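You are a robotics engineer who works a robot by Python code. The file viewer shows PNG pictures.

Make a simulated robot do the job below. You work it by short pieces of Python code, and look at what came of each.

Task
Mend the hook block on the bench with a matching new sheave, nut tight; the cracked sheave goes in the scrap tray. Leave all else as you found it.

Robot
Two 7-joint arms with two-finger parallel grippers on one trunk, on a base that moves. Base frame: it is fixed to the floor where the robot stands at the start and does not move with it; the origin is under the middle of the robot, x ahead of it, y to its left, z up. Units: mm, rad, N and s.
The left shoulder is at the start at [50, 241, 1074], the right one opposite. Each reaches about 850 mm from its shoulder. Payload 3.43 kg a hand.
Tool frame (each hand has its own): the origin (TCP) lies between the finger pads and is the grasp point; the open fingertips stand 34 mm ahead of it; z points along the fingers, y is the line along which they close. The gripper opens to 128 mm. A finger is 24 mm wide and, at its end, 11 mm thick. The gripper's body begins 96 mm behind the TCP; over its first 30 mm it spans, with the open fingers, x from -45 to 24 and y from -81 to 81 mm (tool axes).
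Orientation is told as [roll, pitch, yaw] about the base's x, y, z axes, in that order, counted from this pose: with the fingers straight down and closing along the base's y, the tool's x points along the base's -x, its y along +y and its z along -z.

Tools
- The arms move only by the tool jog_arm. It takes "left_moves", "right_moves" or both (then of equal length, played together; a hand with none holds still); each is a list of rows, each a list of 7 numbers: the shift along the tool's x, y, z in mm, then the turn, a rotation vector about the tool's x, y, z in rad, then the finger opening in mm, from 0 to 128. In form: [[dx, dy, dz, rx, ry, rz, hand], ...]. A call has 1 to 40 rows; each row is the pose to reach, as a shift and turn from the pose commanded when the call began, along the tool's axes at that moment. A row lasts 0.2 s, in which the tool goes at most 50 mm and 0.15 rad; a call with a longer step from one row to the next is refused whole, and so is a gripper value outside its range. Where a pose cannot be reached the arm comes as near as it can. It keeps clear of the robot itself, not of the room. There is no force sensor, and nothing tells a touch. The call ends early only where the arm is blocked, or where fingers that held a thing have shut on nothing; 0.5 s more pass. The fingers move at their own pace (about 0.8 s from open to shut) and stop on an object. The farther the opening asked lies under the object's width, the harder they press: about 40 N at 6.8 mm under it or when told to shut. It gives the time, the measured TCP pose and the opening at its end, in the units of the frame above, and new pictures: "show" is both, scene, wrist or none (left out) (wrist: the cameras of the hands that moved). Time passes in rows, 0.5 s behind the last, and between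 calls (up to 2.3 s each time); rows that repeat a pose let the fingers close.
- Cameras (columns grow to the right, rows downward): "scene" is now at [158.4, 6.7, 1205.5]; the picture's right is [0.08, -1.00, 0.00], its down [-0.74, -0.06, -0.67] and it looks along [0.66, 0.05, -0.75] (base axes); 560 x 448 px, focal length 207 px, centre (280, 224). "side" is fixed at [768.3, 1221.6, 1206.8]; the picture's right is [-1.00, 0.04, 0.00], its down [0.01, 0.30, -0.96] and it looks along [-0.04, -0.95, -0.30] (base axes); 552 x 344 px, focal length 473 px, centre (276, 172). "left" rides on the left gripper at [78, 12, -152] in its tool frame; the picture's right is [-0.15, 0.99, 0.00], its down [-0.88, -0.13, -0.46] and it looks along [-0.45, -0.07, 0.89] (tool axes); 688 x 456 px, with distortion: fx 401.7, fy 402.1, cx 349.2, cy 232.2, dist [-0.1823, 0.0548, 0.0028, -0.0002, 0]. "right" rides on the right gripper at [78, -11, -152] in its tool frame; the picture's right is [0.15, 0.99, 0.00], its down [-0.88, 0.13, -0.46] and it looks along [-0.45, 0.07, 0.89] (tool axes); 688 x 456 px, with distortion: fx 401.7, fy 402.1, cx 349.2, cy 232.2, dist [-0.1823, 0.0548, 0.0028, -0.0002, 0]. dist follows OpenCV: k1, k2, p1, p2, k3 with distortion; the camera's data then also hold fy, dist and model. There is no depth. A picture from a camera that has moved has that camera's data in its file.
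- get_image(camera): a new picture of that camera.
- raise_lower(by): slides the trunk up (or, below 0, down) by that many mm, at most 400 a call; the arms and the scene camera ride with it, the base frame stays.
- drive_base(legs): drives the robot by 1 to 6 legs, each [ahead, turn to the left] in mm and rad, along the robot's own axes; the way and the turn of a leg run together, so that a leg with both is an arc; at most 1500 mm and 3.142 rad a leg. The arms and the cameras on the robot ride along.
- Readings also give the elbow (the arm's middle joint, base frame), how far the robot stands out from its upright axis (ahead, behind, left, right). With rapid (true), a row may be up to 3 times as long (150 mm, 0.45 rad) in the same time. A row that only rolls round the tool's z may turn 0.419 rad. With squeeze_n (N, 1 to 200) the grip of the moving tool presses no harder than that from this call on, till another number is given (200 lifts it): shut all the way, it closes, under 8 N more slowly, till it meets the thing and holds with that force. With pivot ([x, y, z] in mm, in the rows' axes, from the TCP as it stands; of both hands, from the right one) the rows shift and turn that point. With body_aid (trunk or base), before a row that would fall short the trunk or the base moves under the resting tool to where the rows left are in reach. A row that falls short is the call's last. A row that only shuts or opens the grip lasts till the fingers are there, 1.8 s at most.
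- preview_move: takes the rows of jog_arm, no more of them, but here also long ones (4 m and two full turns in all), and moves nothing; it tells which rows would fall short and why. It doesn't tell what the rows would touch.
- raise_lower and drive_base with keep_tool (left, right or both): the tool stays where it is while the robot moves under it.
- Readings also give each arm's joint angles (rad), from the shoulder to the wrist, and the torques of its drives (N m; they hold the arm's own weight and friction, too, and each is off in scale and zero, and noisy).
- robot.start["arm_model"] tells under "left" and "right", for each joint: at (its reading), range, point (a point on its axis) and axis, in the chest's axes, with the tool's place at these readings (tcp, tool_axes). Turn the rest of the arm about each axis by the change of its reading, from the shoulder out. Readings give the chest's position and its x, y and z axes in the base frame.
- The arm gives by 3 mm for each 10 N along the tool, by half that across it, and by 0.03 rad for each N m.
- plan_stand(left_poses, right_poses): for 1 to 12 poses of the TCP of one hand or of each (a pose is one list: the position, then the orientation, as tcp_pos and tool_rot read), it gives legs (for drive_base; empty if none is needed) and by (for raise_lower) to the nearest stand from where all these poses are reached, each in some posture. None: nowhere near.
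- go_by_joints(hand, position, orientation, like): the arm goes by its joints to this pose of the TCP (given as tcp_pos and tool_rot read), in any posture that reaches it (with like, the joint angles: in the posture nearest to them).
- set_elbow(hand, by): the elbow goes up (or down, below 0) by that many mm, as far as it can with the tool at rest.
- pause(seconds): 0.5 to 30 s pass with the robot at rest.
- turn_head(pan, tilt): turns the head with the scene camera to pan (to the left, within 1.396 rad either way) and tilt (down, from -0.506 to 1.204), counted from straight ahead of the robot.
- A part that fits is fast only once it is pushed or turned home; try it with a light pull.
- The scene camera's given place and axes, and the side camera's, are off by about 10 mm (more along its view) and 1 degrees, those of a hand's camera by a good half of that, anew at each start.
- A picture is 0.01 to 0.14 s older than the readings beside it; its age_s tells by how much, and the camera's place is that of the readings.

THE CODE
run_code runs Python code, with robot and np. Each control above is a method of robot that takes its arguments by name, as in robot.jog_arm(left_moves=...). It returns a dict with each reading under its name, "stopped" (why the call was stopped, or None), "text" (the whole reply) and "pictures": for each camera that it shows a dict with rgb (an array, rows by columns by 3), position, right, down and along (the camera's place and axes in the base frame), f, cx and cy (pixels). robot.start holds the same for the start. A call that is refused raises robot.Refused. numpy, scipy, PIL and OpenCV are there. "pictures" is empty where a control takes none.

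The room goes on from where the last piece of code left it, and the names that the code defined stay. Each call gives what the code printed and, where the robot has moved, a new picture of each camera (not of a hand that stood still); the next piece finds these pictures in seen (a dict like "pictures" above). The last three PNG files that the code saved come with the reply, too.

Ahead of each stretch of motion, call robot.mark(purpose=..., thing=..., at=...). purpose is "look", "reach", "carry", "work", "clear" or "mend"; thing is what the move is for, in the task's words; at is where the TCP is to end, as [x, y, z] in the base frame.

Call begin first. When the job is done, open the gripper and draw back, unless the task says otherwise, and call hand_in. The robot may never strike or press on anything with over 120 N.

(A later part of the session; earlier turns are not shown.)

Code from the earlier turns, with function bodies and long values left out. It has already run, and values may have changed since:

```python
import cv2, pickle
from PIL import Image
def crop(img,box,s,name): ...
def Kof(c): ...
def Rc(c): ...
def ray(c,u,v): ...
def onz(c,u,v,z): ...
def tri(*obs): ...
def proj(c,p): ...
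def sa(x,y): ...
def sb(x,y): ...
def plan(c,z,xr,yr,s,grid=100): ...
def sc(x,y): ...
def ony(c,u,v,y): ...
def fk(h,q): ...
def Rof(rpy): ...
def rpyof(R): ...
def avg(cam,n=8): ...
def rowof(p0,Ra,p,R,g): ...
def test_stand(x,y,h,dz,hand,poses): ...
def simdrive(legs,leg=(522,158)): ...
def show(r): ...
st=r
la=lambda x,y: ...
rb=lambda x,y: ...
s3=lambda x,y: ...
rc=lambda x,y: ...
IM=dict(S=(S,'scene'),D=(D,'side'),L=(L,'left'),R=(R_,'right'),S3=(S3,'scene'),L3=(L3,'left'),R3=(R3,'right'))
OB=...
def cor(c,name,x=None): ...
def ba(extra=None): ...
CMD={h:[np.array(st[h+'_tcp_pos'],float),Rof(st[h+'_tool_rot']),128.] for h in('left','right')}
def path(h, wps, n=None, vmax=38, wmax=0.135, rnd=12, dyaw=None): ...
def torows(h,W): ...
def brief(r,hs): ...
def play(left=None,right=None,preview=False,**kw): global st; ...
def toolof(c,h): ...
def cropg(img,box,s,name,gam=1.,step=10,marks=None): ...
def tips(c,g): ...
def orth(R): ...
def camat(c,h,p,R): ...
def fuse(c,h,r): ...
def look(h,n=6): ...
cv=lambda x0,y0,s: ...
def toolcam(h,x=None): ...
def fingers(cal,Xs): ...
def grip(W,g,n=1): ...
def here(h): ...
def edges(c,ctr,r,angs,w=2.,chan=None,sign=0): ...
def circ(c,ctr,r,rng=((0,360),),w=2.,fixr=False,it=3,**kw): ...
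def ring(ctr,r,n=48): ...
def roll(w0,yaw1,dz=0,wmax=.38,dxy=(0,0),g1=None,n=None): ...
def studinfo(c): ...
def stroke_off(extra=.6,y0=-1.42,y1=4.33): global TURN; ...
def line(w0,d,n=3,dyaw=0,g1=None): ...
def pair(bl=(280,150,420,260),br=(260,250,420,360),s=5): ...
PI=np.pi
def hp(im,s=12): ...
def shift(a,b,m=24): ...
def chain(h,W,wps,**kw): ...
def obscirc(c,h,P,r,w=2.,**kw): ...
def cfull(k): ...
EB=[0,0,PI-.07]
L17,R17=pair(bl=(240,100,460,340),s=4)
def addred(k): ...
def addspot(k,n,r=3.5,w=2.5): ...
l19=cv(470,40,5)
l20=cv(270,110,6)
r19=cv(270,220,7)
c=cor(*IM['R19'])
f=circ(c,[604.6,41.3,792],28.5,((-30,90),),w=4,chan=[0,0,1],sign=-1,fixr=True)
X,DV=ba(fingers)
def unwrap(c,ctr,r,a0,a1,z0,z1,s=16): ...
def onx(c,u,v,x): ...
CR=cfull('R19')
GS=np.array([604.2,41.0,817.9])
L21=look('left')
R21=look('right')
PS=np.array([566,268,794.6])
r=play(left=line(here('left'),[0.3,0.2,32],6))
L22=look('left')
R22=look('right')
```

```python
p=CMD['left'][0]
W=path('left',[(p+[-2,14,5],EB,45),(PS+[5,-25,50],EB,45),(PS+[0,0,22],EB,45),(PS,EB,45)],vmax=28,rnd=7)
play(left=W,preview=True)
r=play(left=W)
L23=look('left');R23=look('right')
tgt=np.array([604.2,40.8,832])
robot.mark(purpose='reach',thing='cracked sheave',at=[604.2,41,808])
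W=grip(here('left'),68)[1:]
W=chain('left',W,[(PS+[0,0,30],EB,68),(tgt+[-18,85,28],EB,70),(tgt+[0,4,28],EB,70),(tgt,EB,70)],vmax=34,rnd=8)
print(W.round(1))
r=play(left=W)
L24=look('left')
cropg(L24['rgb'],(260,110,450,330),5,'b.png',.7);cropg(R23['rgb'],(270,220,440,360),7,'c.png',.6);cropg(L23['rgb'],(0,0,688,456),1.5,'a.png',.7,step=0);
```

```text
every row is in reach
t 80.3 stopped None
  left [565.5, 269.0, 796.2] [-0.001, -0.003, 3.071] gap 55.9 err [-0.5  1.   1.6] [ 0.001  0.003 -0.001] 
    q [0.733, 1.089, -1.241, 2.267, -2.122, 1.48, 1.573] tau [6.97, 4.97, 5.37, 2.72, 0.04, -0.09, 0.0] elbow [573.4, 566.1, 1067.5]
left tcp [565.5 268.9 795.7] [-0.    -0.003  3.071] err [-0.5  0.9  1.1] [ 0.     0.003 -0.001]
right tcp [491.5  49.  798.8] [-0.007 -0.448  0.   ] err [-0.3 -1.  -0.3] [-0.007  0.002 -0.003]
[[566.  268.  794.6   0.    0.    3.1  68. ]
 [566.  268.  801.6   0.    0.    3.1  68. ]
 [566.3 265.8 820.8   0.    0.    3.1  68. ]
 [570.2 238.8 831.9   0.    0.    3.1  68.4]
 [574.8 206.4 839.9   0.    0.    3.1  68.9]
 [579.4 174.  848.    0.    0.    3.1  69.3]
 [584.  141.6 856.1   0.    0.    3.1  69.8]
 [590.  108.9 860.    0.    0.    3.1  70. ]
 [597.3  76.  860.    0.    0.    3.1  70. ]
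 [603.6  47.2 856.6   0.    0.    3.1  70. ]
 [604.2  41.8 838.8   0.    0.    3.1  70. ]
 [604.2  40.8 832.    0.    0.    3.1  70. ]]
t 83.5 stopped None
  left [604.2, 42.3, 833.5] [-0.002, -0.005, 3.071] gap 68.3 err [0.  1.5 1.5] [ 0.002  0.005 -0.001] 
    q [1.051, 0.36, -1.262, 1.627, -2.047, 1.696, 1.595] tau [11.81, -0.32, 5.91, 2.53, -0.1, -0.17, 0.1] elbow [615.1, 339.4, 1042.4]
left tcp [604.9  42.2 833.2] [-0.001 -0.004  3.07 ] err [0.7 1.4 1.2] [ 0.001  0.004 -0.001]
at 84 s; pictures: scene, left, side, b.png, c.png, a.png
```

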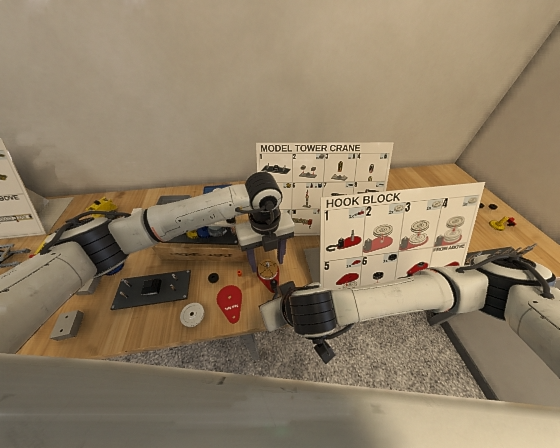

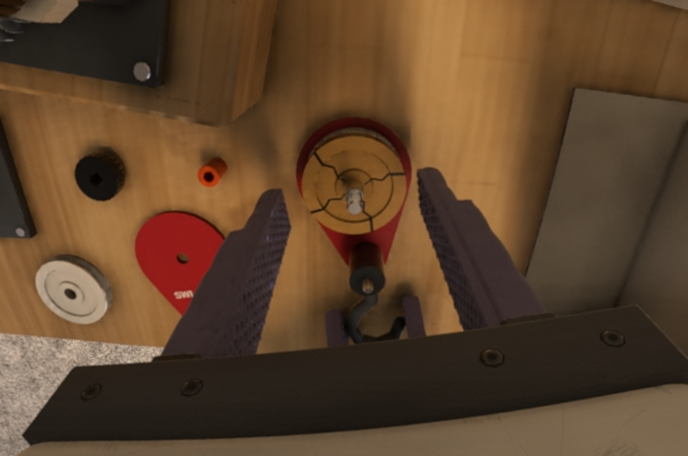

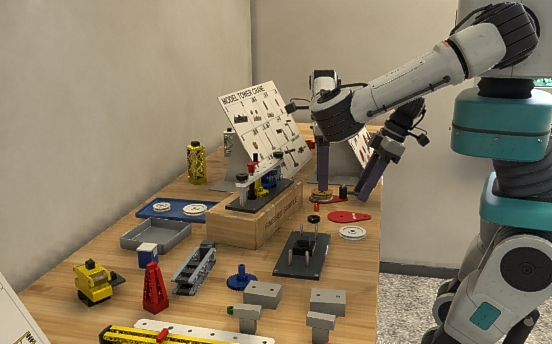

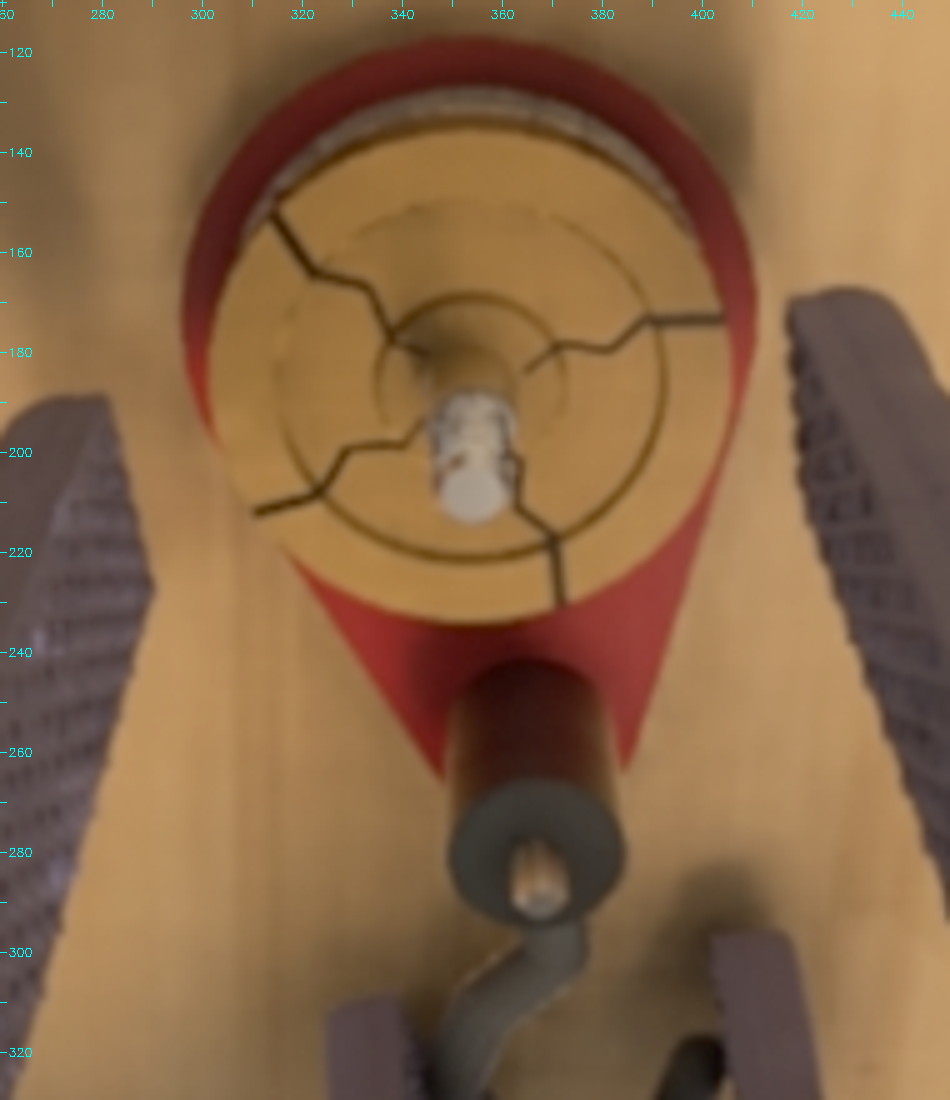

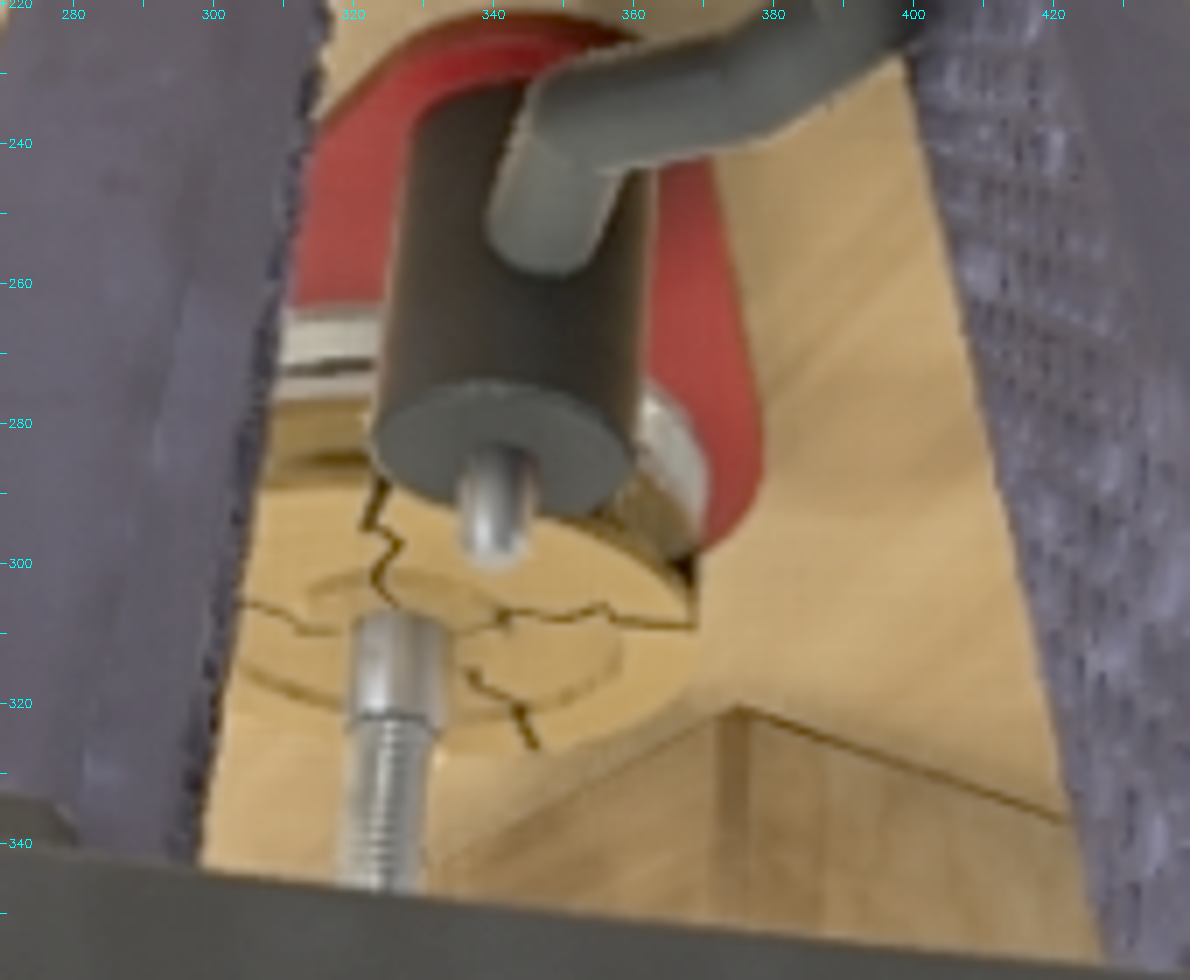

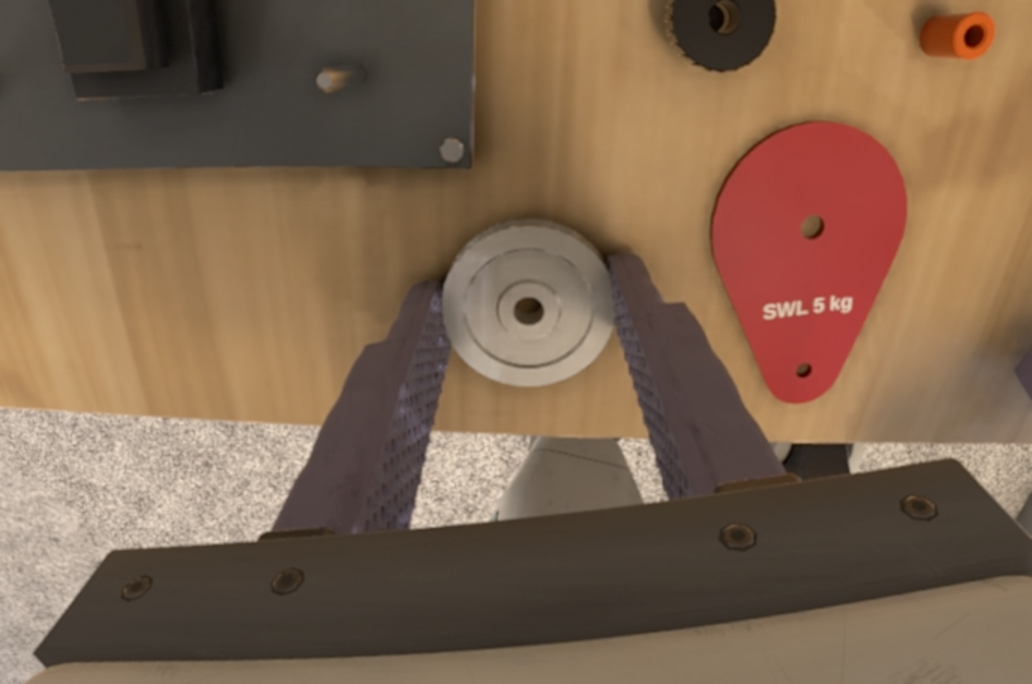

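```python
GS2=np.array([604.2,40.9,807.9])
r=play(left=grip(path('left',[(GS2,EB,68)],n=3),45),squeeze_n=20)
L25=look('left')
robot.mark(purpose='carry',thing='cracked sheave',at=[985,275,800])
r=play(left=line(here('left'),[0.2,0.2,43],7))
L26=look('left');R26=look('right');S26=avg('scene');D26=avg('side')
cropg(R26['rgb'],(270,220,440,360),6,'c.png',.6)
cropg(S26['rgb'],(90,160,290,250),7,'b.png',.8)
Image.fromarray(np.hstack([plan(cor(D26,'side'),785,(820,1150),(0,420),1.8,50),plan(cor(S26,'scene'),785,(820,1150),(0,420),1.8,50)])).save('a.png')
cD=cfull('D');cS=cfull('S3')
print(tri((cD,*sb(103,538)),(cS,*s3(131,110))),tri((cD,*sb(258,438)),(cS,*s3(264,110))))
for uv in[(103,538),(258,438),(452,468),(322,577)]: print(onz(cD,*sb(*uv),785))
print('big',tri((cD,*sb(475,389)),(cfull('L3'),*la(1128,799))))
print(circ(cfull('L3'),onz(cfull('L3'),*la(1128,799),772),29,((-100,100),),w=3))
```

```text
t 85.7 stopped None
  left [604.8, 41.6, 808.1] [0.002, 0.0, 3.072] gap 56.7 err [0.6 0.7 0.2] [-0.002  0.     0.   ] 
    q [1.018, 0.354, -1.288, 1.595, -2.087, 1.642, 1.581] tau [12.0, -0.66, 6.18, 2.69, 0.0, -0.08, 0.07] elbow [612.3, 340.9, 1031.2]
left tcp [604.3  41.3 808.6] [ 0.003 -0.     3.072] err [0.1 0.4 0.7] [-0.003  0.001  0.   ]
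t 87.4 stopped None
  left [605.9, 42.4, 852.7] [0.002, 0.0, 3.072] gap 56.7 err [1.5 1.3 1.8] [-0.002  0.     0.   ] 
    q [1.077, 0.363, -1.244, 1.655, -2.025, 1.728, 1.613] tau [12.28, -0.19, 6.59, 2.21, 0.03, -0.03, 0.02] elbow [618.7, 342.4, 1050.0]
left tcp [604.9  42.7 852.3] [0.002 0.002 3.071] err [0.5 1.6 1.4] [-0.002 -0.001 -0.   ]
right tcp [491.4  49.1 798.8] [-0.007 -0.448  0.002] err [-0.3 -0.9 -0.3] [-0.007  0.002 -0.002]
(array([1061.4,  306.3,  783.6]), [2.3, 2.3]) (array([1020.1,  196.9,  780.8]), [1.0, 1.0])
[1057.79   313.656  785.   ]
[1016.518  209.054  785.   ]
[923.082 247.882 785.   ]
[960.065 354.659 785.   ]
big (array([930.4, 117.6, 771.3]), [0.1, 0.1])
(array([930.48, 117.8 , 772.  ]), np.float64(29.49), 0.08, 67)
at 87 s; pictures: scene, left, side, c.png, b.png, a.png
```

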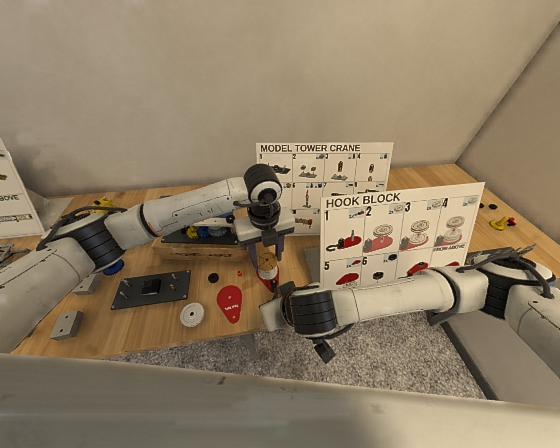

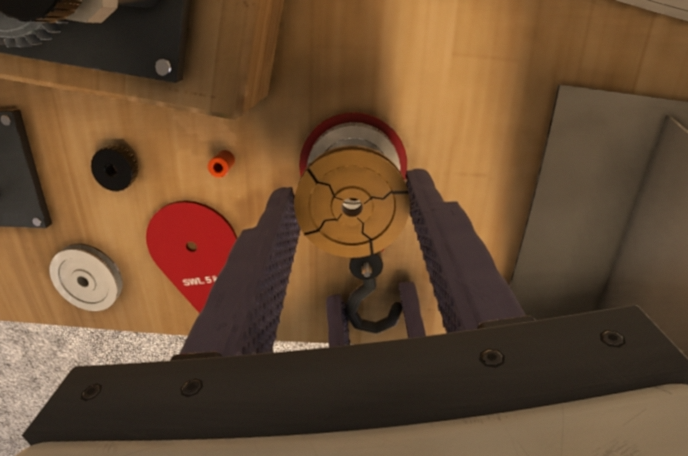

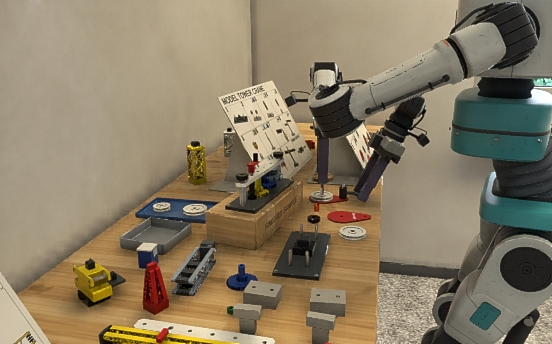

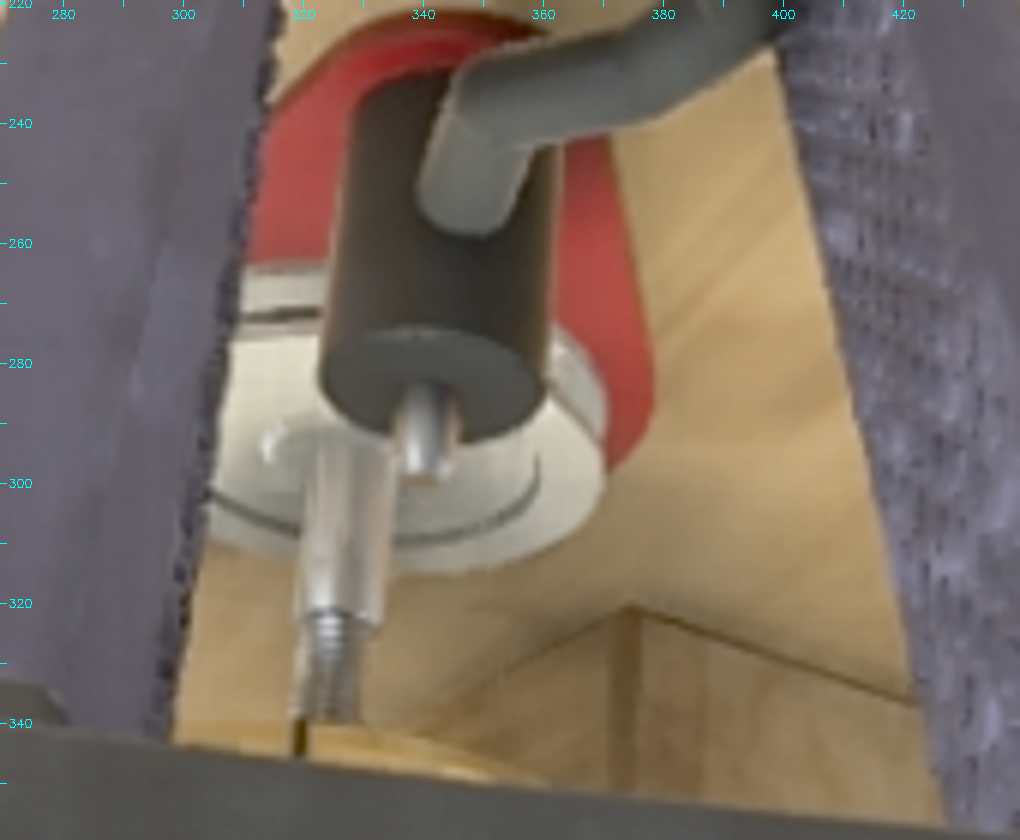

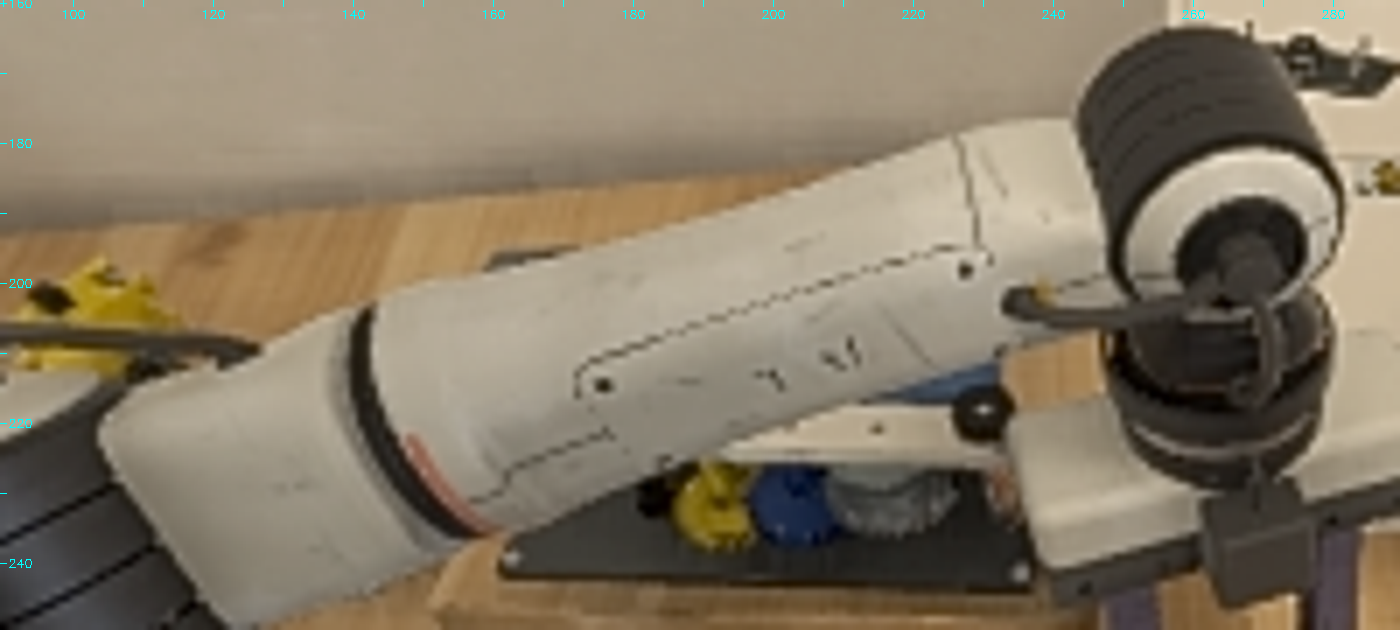

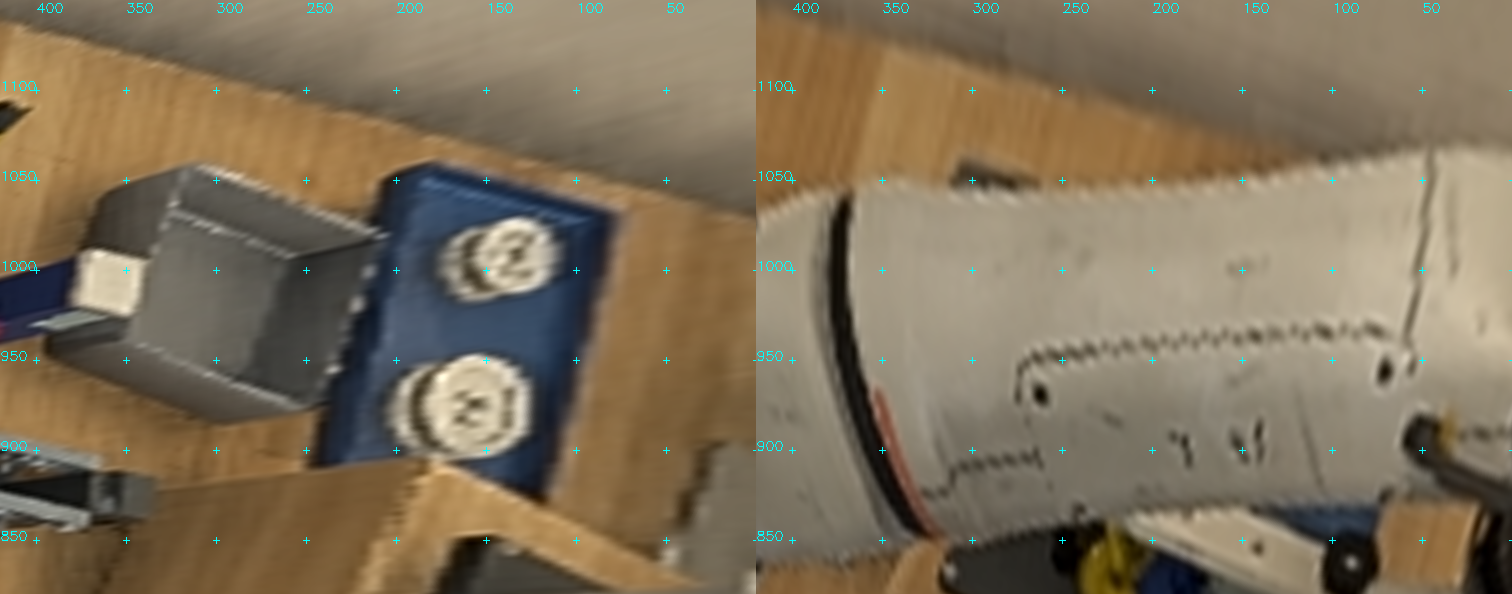

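```python
for q4 in(.05,.2,.4,.6,.8,1.):
    q=list(st['left_joint angles']);q[3]=q4;pts=fk('left',q)[2];print(q4,np.linalg.norm(pts[5]-pts[1]).round(1),end='; ')
CH=np.array(st['chest position']);CA=np.array(st['chest axes']).T;SH=CH+CA@[50,241.1,0];print(SH)
def tilted(yaw,t): return [0,t,yaw]   # yaw near pi: the fingers lean away from the robot by t
for nm,tip,yw in(('scrap',[980,277,773],PI-.36),('spare',[930.4,117.6,765],PI-.43)):
    for t in(.15,.2,.25,.3,.35):
        z=Rof(tilted(yw,t))[:,2];print(nm,t,z,np.linalg.norm(np.array(tip)-270*z-SH).round(1))
ES=tilted(PI-.36,.28);zS=Rof(ES)[:,2];PD=np.array([980,277,773.5])-34*zS
p=CMD['left'][0]
WS=path('left',[([625,60,975],tilted(PI-.1,.05),45),([800,170,1010],tilted(PI-.25,.2),45),(PD+[-45,-15,170],ES,45),(PD+[0,0,60],ES,45)],vmax=40,rnd=18)
print(WS.round(2));play(left=np.vstack([WS,np.r_[PD,ES,45]]),preview=True)
```

```text
0.05 610.9; 0.2 611.0; 0.4 605.8; 0.6 594.6; 0.8 577.5; 1.0 554.6; [ 344.291  388.252 1183.776]
scrap 0.15 [ 0.14  -0.053 -0.989] 622.6
scrap 0.2 [ 0.186 -0.07  -0.98 ] 610.5
scrap 0.25 [ 0.232 -0.087 -0.969] 598.7
scrap 0.3 [ 0.277 -0.104 -0.955] 587.4
scrap 0.35 [ 0.321 -0.121 -0.939] 576.5
spare 0.15 [ 0.136 -0.062 -0.989] 624.0
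spare 0.2 [ 0.181 -0.083 -0.98 ] 611.7
spare 0.25 [ 0.225 -0.103 -0.969] 599.7
spare 0.3 [ 0.269 -0.123 -0.955] 588.2
spare 0.35 [ 0.312 -0.143 -0.939] 577.1
[[ 605.14   41.78  855.34    0.      0.      3.07   45.  ]
 [ 607.33   43.79  868.57    0.      0.01    3.07   45.  ]
 [ 610.99   47.14  890.58    0.      0.02    3.06   45.  ]
 [ 616.1    51.84  921.38    0.      0.03    3.05   45.  ]
 [ 623.65   58.31  957.88    0.      0.04    3.04   45.  ]
 [ 645.25   72.69  978.3     0.      0.07    3.02   45.  ]
 [ 677.8    93.19  985.56    0.      0.1     3.     45.  ]
 [ 710.89  113.99  992.18    0.      0.12    2.97   45.  ]
 [ 743.98  134.79  998.8     0.      0.15    2.94   45.  ]
 [ 777.04  155.62 1005.23    0.      0.18    2.91   45.  ]
 [ 809.35  177.35 1006.45    0.      0.21    2.88   45.  ]
 [ 840.43  200.53  999.16    0.      0.23    2.86   45.  ]
 [ 871.36  223.89  990.87    0.      0.25    2.83   45.  ]
 [ 902.16  247.1   982.35    0.      0.26    2.8    45.  ]
 [ 928.14  264.78  965.38    0.      0.28    2.78   45.  ]
 [ 944.19  271.3   932.18    0.      0.28    2.78   45.  ]
 [ 956.03  275.25  903.28    0.      0.28    2.78   45.  ]
 [ 964.47  278.07  882.64    0.      0.28    2.78   45.  ]
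 [ 969.53  279.75  870.27    0.      0.28    2.78   45.  ]
 [ 971.21  280.31  866.18    0.      0.28    2.78   45.  ]]
every row is in reach
at 87 s; pictures: scene, side
```

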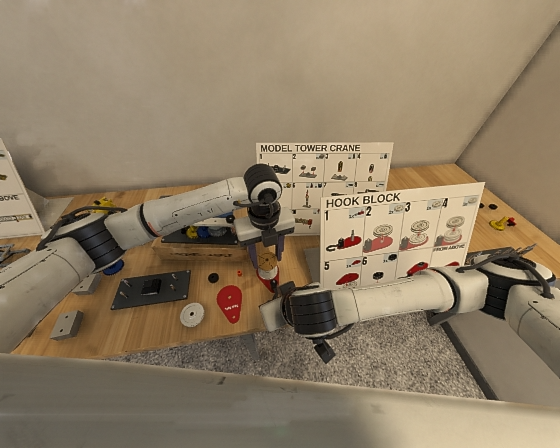

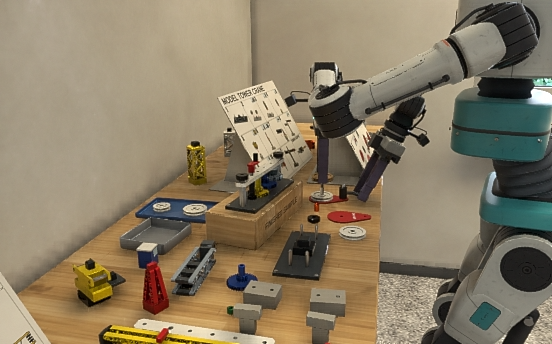

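```python
robot.mark(purpose='carry',thing='cracked sheave',at=[float(v) for v in PD])
r=play(left=WS);brief(r,['right']);print(r['chest position'])
L27=look('left')
Image.fromarray(plan(cor(L27,'left'),772,(820,1100),(20,420),3,20)).save('a.png')
```

```text
t 91.9 stopped None
  left [973.6, 281.0, 866.6] [0.001, 0.278, 2.786] gap 56.7 err [2.4 0.7 0.4] [-0.     0.002  0.004] 
    q [1.306, 0.724, -1.319, 0.773, -1.812, 1.206, 0.192] tau [13.86, 2.72, 4.74, 0.69, -0.1, -0.48, 0.02] elbow [645.0, 439.2, 1125.1]
t 91.9 stopped None
  right [491.0, 49.5, 798.9] [-0.007, -0.449, 0.0] gap 41.9 err [-0.7 -0.5 -0.2] [-0.006  0.001 -0.003] 
    q [1.051, 0.344, -1.744, 2.101, -2.608, 1.433, -1.796] tau [9.07, -1.61, 5.68, 2.68, -0.52, -0.04, 0.09] elbow [294.2, -233.9, 1033.9]
[183.7, 201.5, 1183.8]
left tcp [972.9 281.1 866.6] [0.002 0.279 2.786] err [1.7 0.8 0.4] [-0.002  0.001  0.004]
at 92 s; pictures: scene, left, side, a.png
```

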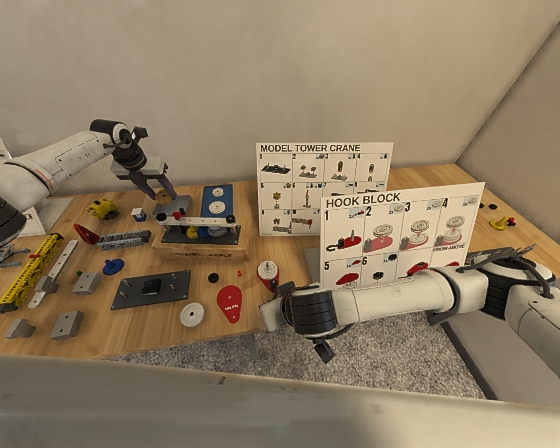

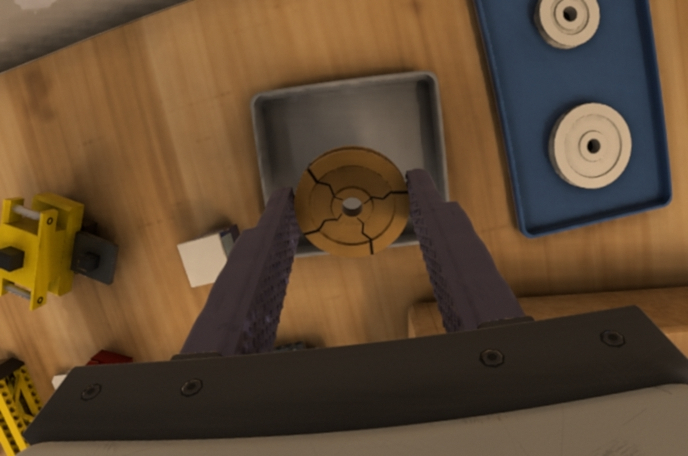

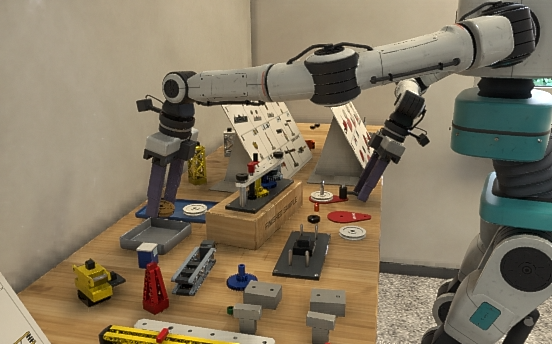

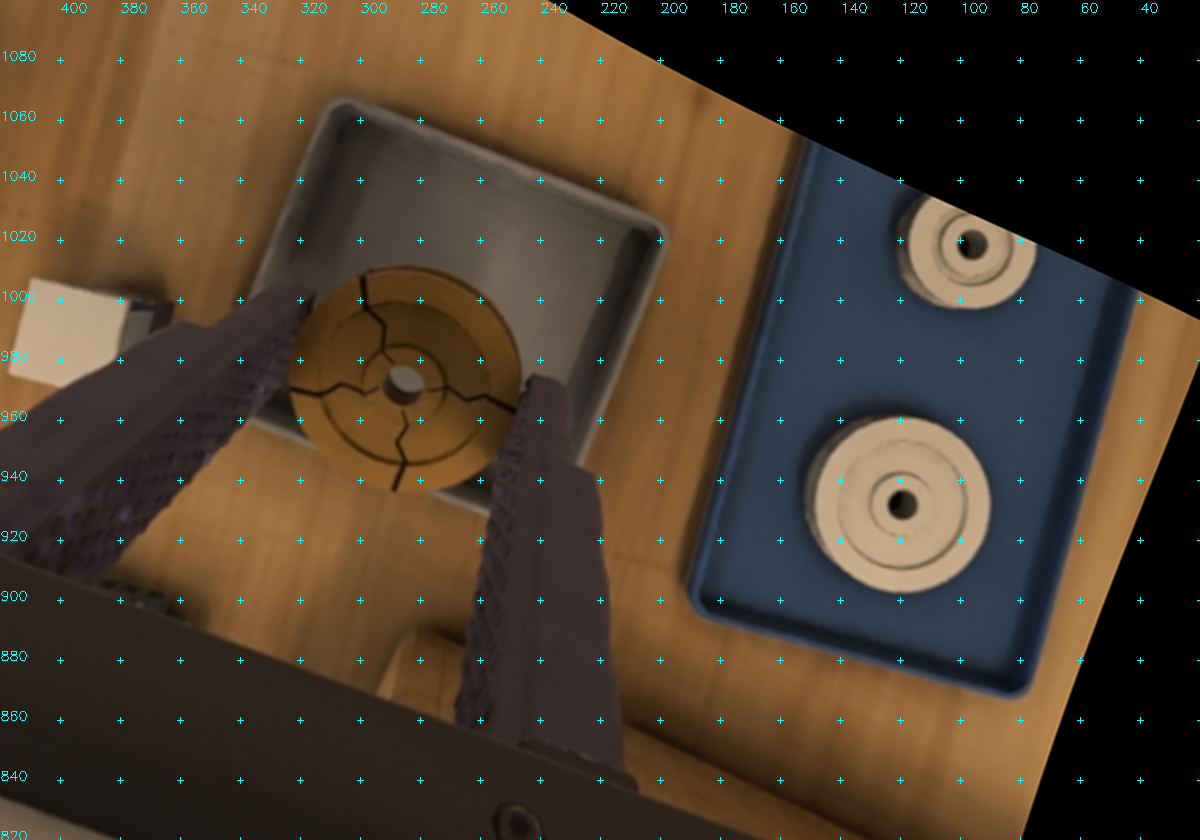

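```python
ES=tilted(PI-.36,.29);zS=Rof(ES)[:,2];PD=np.array([987,274,773.])-34*zS
W=grip(path('left',[(PD,ES,45)],n=5),69)
play(left=W,preview=True)
r=play(left=W)
L28=look('left')
EN=tilted(PI-.43,.27);zN=Rof(EN)[:,2];fw=np.array([np.cos(-.43),np.sin(-.43),0])
GN=np.array([930.3,118,765.7])+3*fw-34*zN
robot.mark(purpose='reach',thing='matching new sheave',at=[float(v) for v in GN])
W=path('left',[(PD+[-4,1,42],ES,70),(GN+[-2,10,52],EN,72),(GN+[0,0,22],EN,72)],vmax=30,rnd=8)
print(W.round(1));play(left=np.vstack([W,np.r_[GN,EN,45]]),preview=True)
r=play(left=W)
L29=look('left')
for z in(770,772,774):
    print(z,[circ(cor(c,'left'),onz(cor(c,'left'),*proj(cor(c,'left'),[931,118.5,772])[0],z),29,w=2.5,chan=[1,1,0],sign=-1)[:3] for c in(L27,L28,L29)])
cropg(L29['rgb'],(260,110,450,290),5,'b.png',.8);
```

```text
every row is in reach
t 93.7 stopped None
  left [977.5, 279.6, 806.8] [0.0, 0.29, 2.783] gap 68.9 err [-0.4  2.2  1.2] [-0.    -0.     0.001] 
    q [1.222, 0.621, -1.312, 0.576, -1.794, 1.073, 0.098] tau [15.03, 3.03, 3.95, 0.79, -0.05, -0.41, 0.07] elbow [642.6, 411.2, 1098.8]
left tcp [978.7 279.1 806. ] [0.001 0.291 2.784] err [0.8 1.7 0.4] [-0.001 -0.001  0.002]
[[977.3 277.6 812.3   0.    0.3   2.8  69.2]
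 [975.3 278.  832.3   0.    0.3   2.8  69.6]
 [969.3 265.1 847.7   0.    0.3   2.8  70.2]
 [959.7 237.3 848.4   0.    0.3   2.8  70.6]
 [950.  209.4 848.9   0.    0.3   2.7  70.9]
 [940.4 181.5 849.5   0.    0.3   2.7  71.3]
 [930.7 153.6 850.    0.    0.3   2.7  71.7]
 [923.6 129.8 844.6   0.    0.3   2.7  72. ]
 [924.4 122.6 826.8   0.    0.3   2.7  72. ]
 [924.8 120.5 820.5   0.    0.3   2.7  72. ]]
every row is in reach
t 96.1 stopped None
  left [926.3, 123.7, 821.2] [0.001, 0.269, 2.713] gap 71.9 err [1.5 3.2 0.7] [-0.     0.001  0.001] 
    q [1.279, 0.38, -1.377, 0.632, -1.89, 1.148, 0.347] tau [15.69, 1.35, 3.84, 1.35, -0.17, -0.44, 0.1] elbow [639.1, 335.3, 1101.8]
left tcp [926.4 123.  820.2] [0.001 0.27  2.712] err [ 1.6  2.5 -0.3] [-0.001  0.001  0.   ]
770 [(array([931.3 , 118.17, 770.  ]), np.float64(29.33), 0.05), (array([930.97, 117.63, 770.  ]), np.float64(29.33), 0.03), (array([931.06, 119.24, 770.  ]), np.float64(29.29), 0.03)]
772 [(array([931.82, 119.22, 772.  ]), np.float64(29.11), 0.04), (array([931.67, 118.98, 772.  ]), np.float64(29.05), 0.03), (array([931.26, 119.05, 772.  ]), np.float64(29.03), 0.03)]
774 [(array([932.33, 120.27, 774.  ]), np.float64(28.89), 0.04), (array([932.37, 120.32, 774.  ]), np.float64(28.77), 0.03), (array([931.47, 118.86, 774.  ]), np.float64(28.76), 0.03)]
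at 96 s; pictures: scene, left, side, b.png
```

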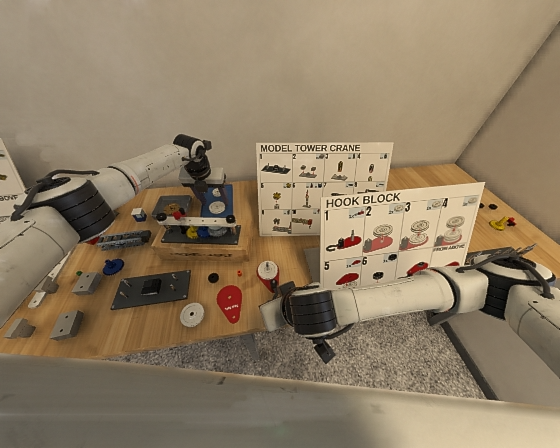

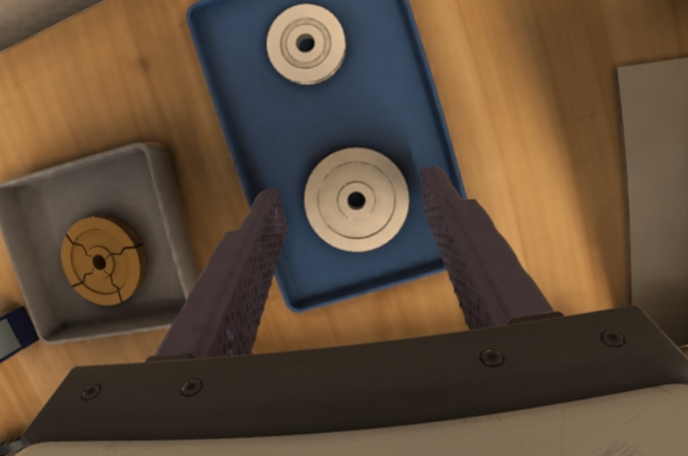

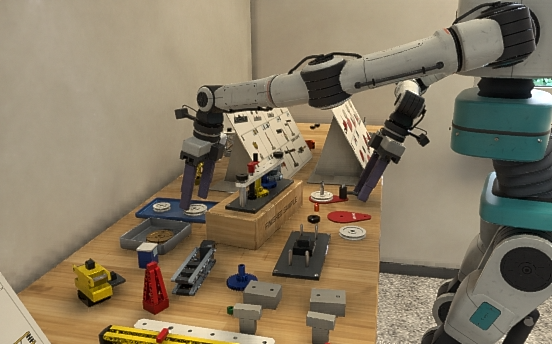

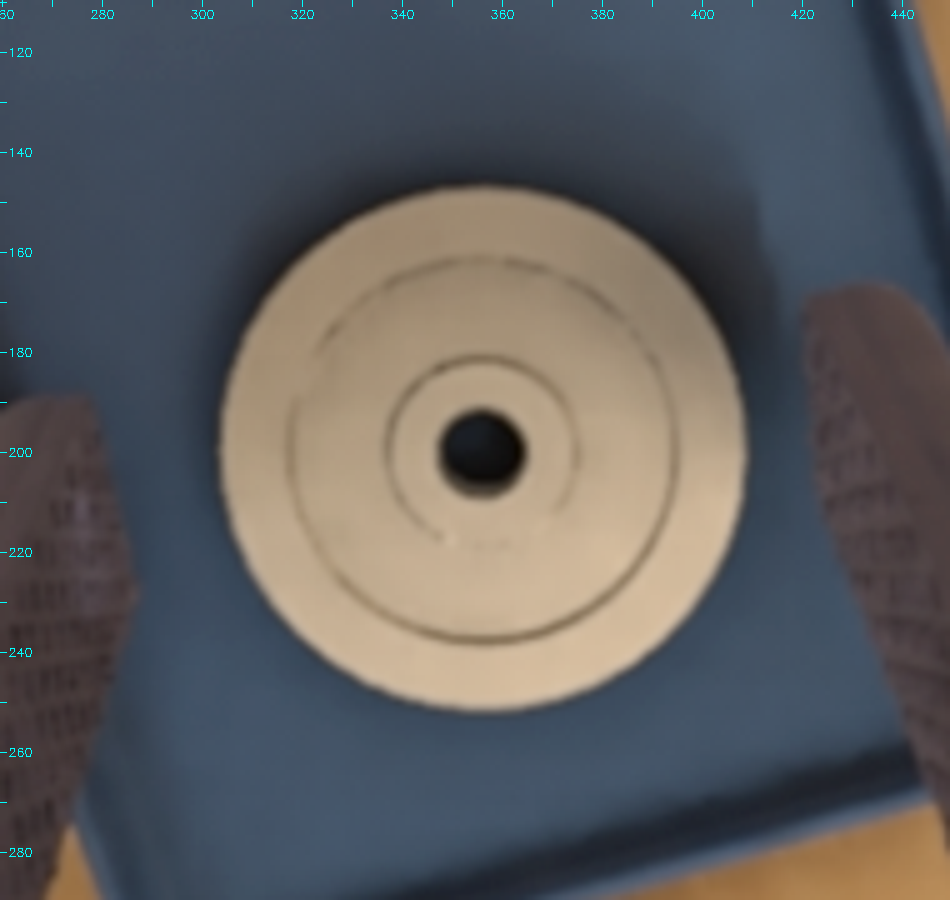

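```python
EN=tilted(PI-.34,.27);zN=Rof(EN)[:,2];fw=np.array([np.cos(-.34),np.sin(-.34),0])
GN=np.array([930.0,116.9,765.6])+2.5*fw-34*zN
W=path('left',[(GN,EN,65)],n=4);W[:,6]=65
r=play(left=grip(W,45),squeeze_n=200)
L30=look('left')
cL=cor(L30,'left');print(circ(cL,[931.3,119,772],29,((-70,40),(110,220)),w=2.5,chan=[1,1,0],sign=-1))
cropg(L30['rgb'],(260,110,450,290),5,'b.png',.8);
```

```text
t 98.0 stopped None
  left [925.7, 120.9, 799.4] [-0.001, 0.269, 2.801] gap 56.4 err [1.9 1.8 1. ] [ 0.001  0.001 -0.   ] 
    q [1.255, 0.33, -1.386, 0.553, -1.909, 1.112, 0.422] tau [14.43, 1.07, 3.3, 1.14, 0.01, -0.25, 0.02] elbow [635.5, 317.1, 1095.5]
left tcp [925.5 121.  799.7] [-0.     0.27   2.801] err [1.7 1.9 1.3] [ 0.  0. -0.]
(array([931.8 , 118.79, 772.  ]), np.float64(29.05), 0.04, 74)
at 98 s; pictures: scene, left, side, b.png
```

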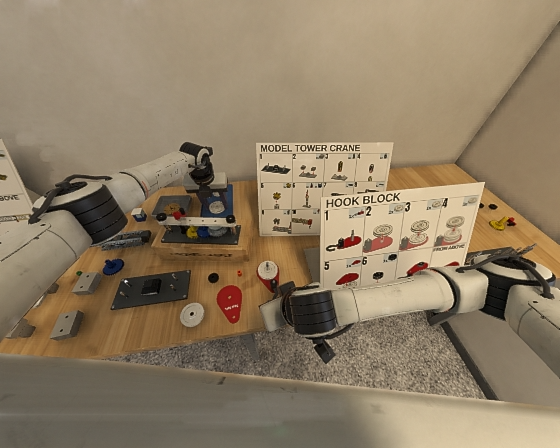

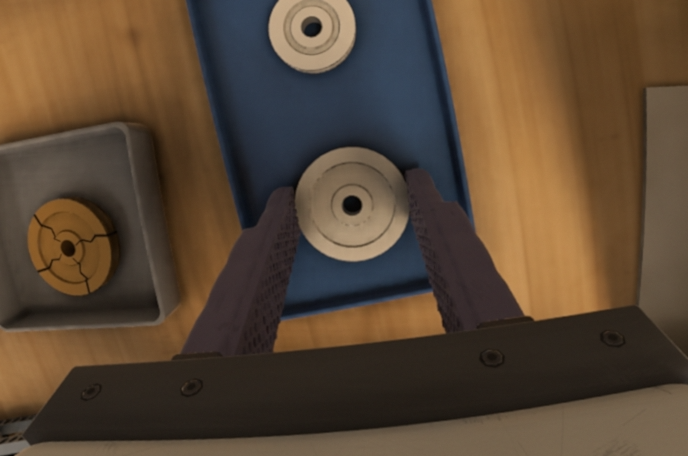

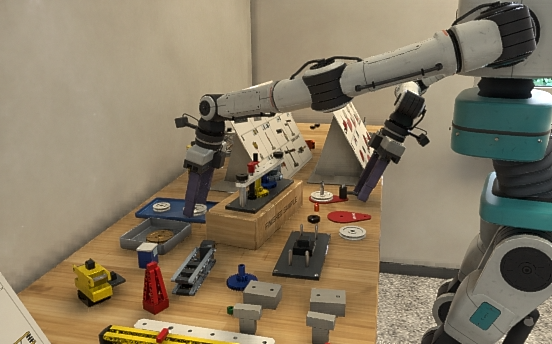

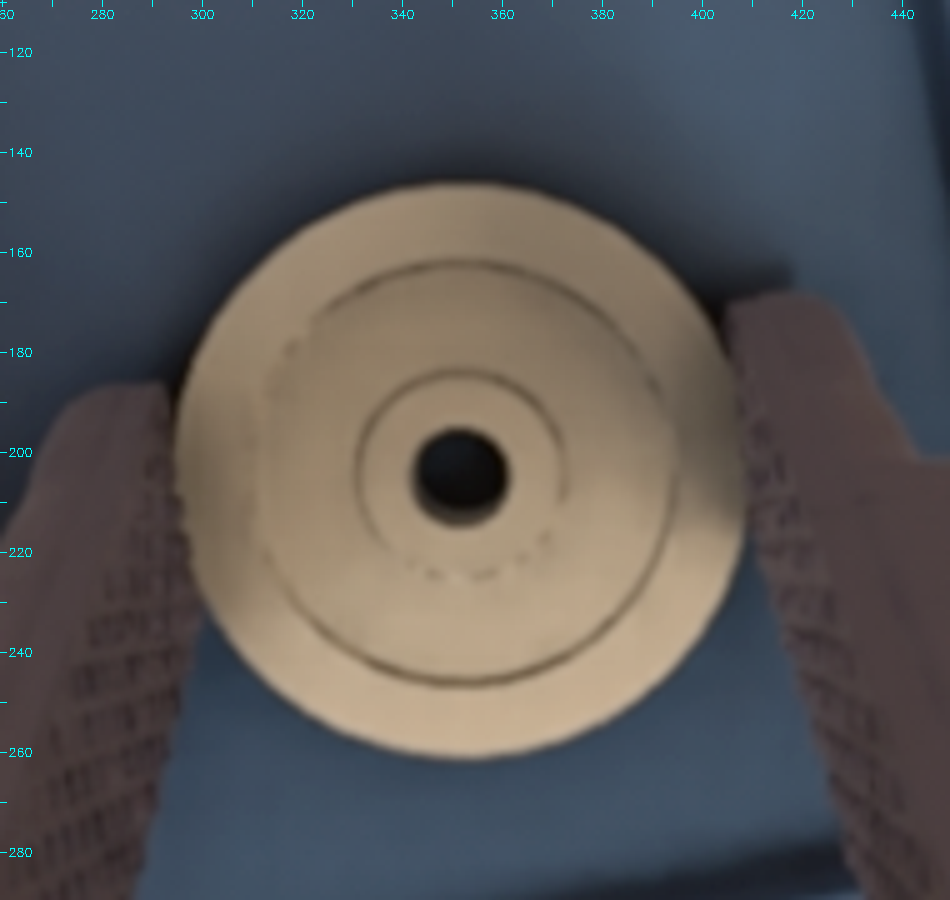

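```python
TOP=L30['R'].T@(np.array([931.8,118.79,772])-L30['tcp']);NRM=L30['R'].T@np.array([0,0,1.]);print(TOP,NRM)
EI=tilted(PI-.1,.27);OFF=np.array([.5,.5,.6]);AX=np.array([604.7,41.35])
def tcp_for(ztop): return np.r_[AX,ztop]-Rof(EI)@TOP-OFF
H=tcp_for(826)
robot.mark(purpose='carry',thing='matching new sheave',at=[float(v) for v in tcp_for(782.5)])
W=path('left',[(GN+[-3,1,30],EN,45),([860,125,985],EN,45),(H+[20,10,132],EI,45),(H+[0,0,40],EI,45),(H,EI,45)],vmax=40,rnd=16)
print(W.round(1));play(left=np.vstack([W,np.r_[tcp_for(782.5),EI,45]]),preview=True)
```

```text
[-0.905 -0.016 28.452] [ 0.266 -0.    -0.964]
[[923.3 119.2 803.1   0.    0.3   2.8  45. ]
 [921.3 119.7 817.1   0.    0.3   2.8  45. ]
 [915.7 120.4 839.9   0.    0.3   2.8  45. ]
 [904.3 121.4 871.    0.    0.3   2.8  45. ]
 [890.  122.6 907.7   0.    0.3   2.8  45. ]
 [875.7 123.7 944.6   0.    0.3   2.8  45. ]
 [858.6 123.4 977.1   0.    0.3   2.8  45. ]
 [825.8 114.6 984.9   0.    0.3   2.8  45. ]
 [787.9 103.2 985.    0.    0.3   2.9  45. ]
 [750.1  91.7 985.    0.    0.3   2.9  45. ]
 [712.2  80.2 985.    0.    0.3   2.9  45. ]
 [674.3  68.7 985.    0.    0.3   3.   45. ]
 [637.1  57.4 984.3   0.    0.3   3.   45. ]
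 [614.   49.6 965.1   0.    0.3   3.   45. ]
 [605.   45.3 927.6   0.    0.3   3.   45. ]
 [599.1  42.3 895.3   0.    0.3   3.   45. ]
 [597.7  41.6 871.9   0.    0.3   3.   45. ]
 [597.5  41.5 857.7   0.    0.3   3.   45. ]
 [597.5  41.5 853.1   0.    0.3   3.   45. ]]
every row is in reach
at 98 s; pictures: scene, side
```

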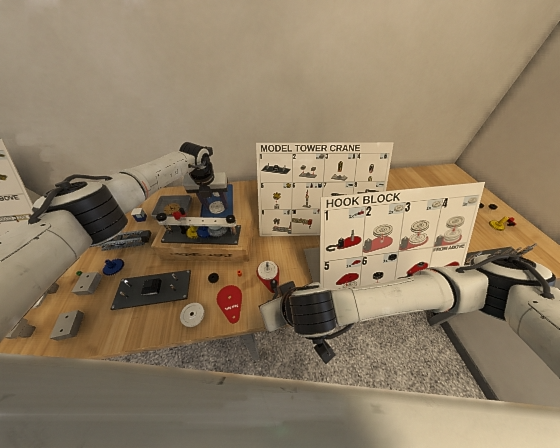

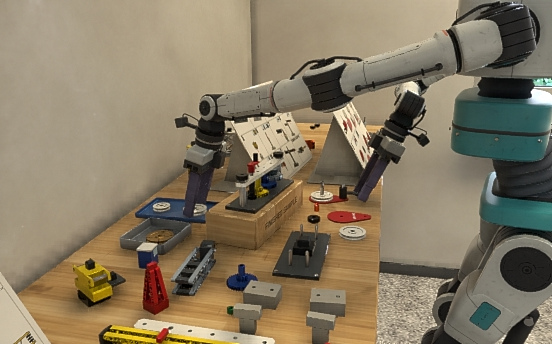

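```python
r=play(left=W);brief(r,['right'])
L31=look('left');R31=look('right')
cropg(L31['rgb'],(270,120,440,310),6,'b.png',.7);cropg(R31['rgb'],(270,220,440,360),6,'c.png',.6);cropg(avg('side')['rgb'],(270,20,450,220),5,'a.png',.8);
```

```text
t 102.3 stopped None
  left [599.3, 41.4, 853.4] [0.0, 0.263, 3.04] gap 56.4 err [ 1.8 -0.1  0.3] [ 0.001  0.007 -0.002] 
    q [1.3, 0.363, -1.6, 1.826, -2.1, 1.595, 1.883] tau [11.47, -0.04, 6.5, 1.22, -0.33, -0.09, 0.01] elbow [639.5, 329.6, 1100.1]
t 102.3 stopped None
  right [491.0, 49.4, 798.9] [-0.007, -0.447, 0.001] gap 41.9 err [-0.7 -0.6 -0.2] [-0.006  0.003 -0.002] 
    q [1.052, 0.344, -1.742, 2.103, -2.606, 1.435, -1.798] tau [8.98, -1.24, 5.56, 3.01, -0.55, -0.1, 0.11] elbow [295.8, -234.2, 1033.2]
left tcp [599.3  41.1 852.7] [0.001 0.265 3.042] err [ 1.8 -0.4 -0.4] [-0.     0.005 -0.   ]
right tcp [491.3  49.  798.7] [-0.007 -0.447  0.001] err [-0.4 -1.  -0.4] [-0.006  0.003 -0.002]
at 102 s; pictures: scene, left, side, b.png, c.png, a.png
```

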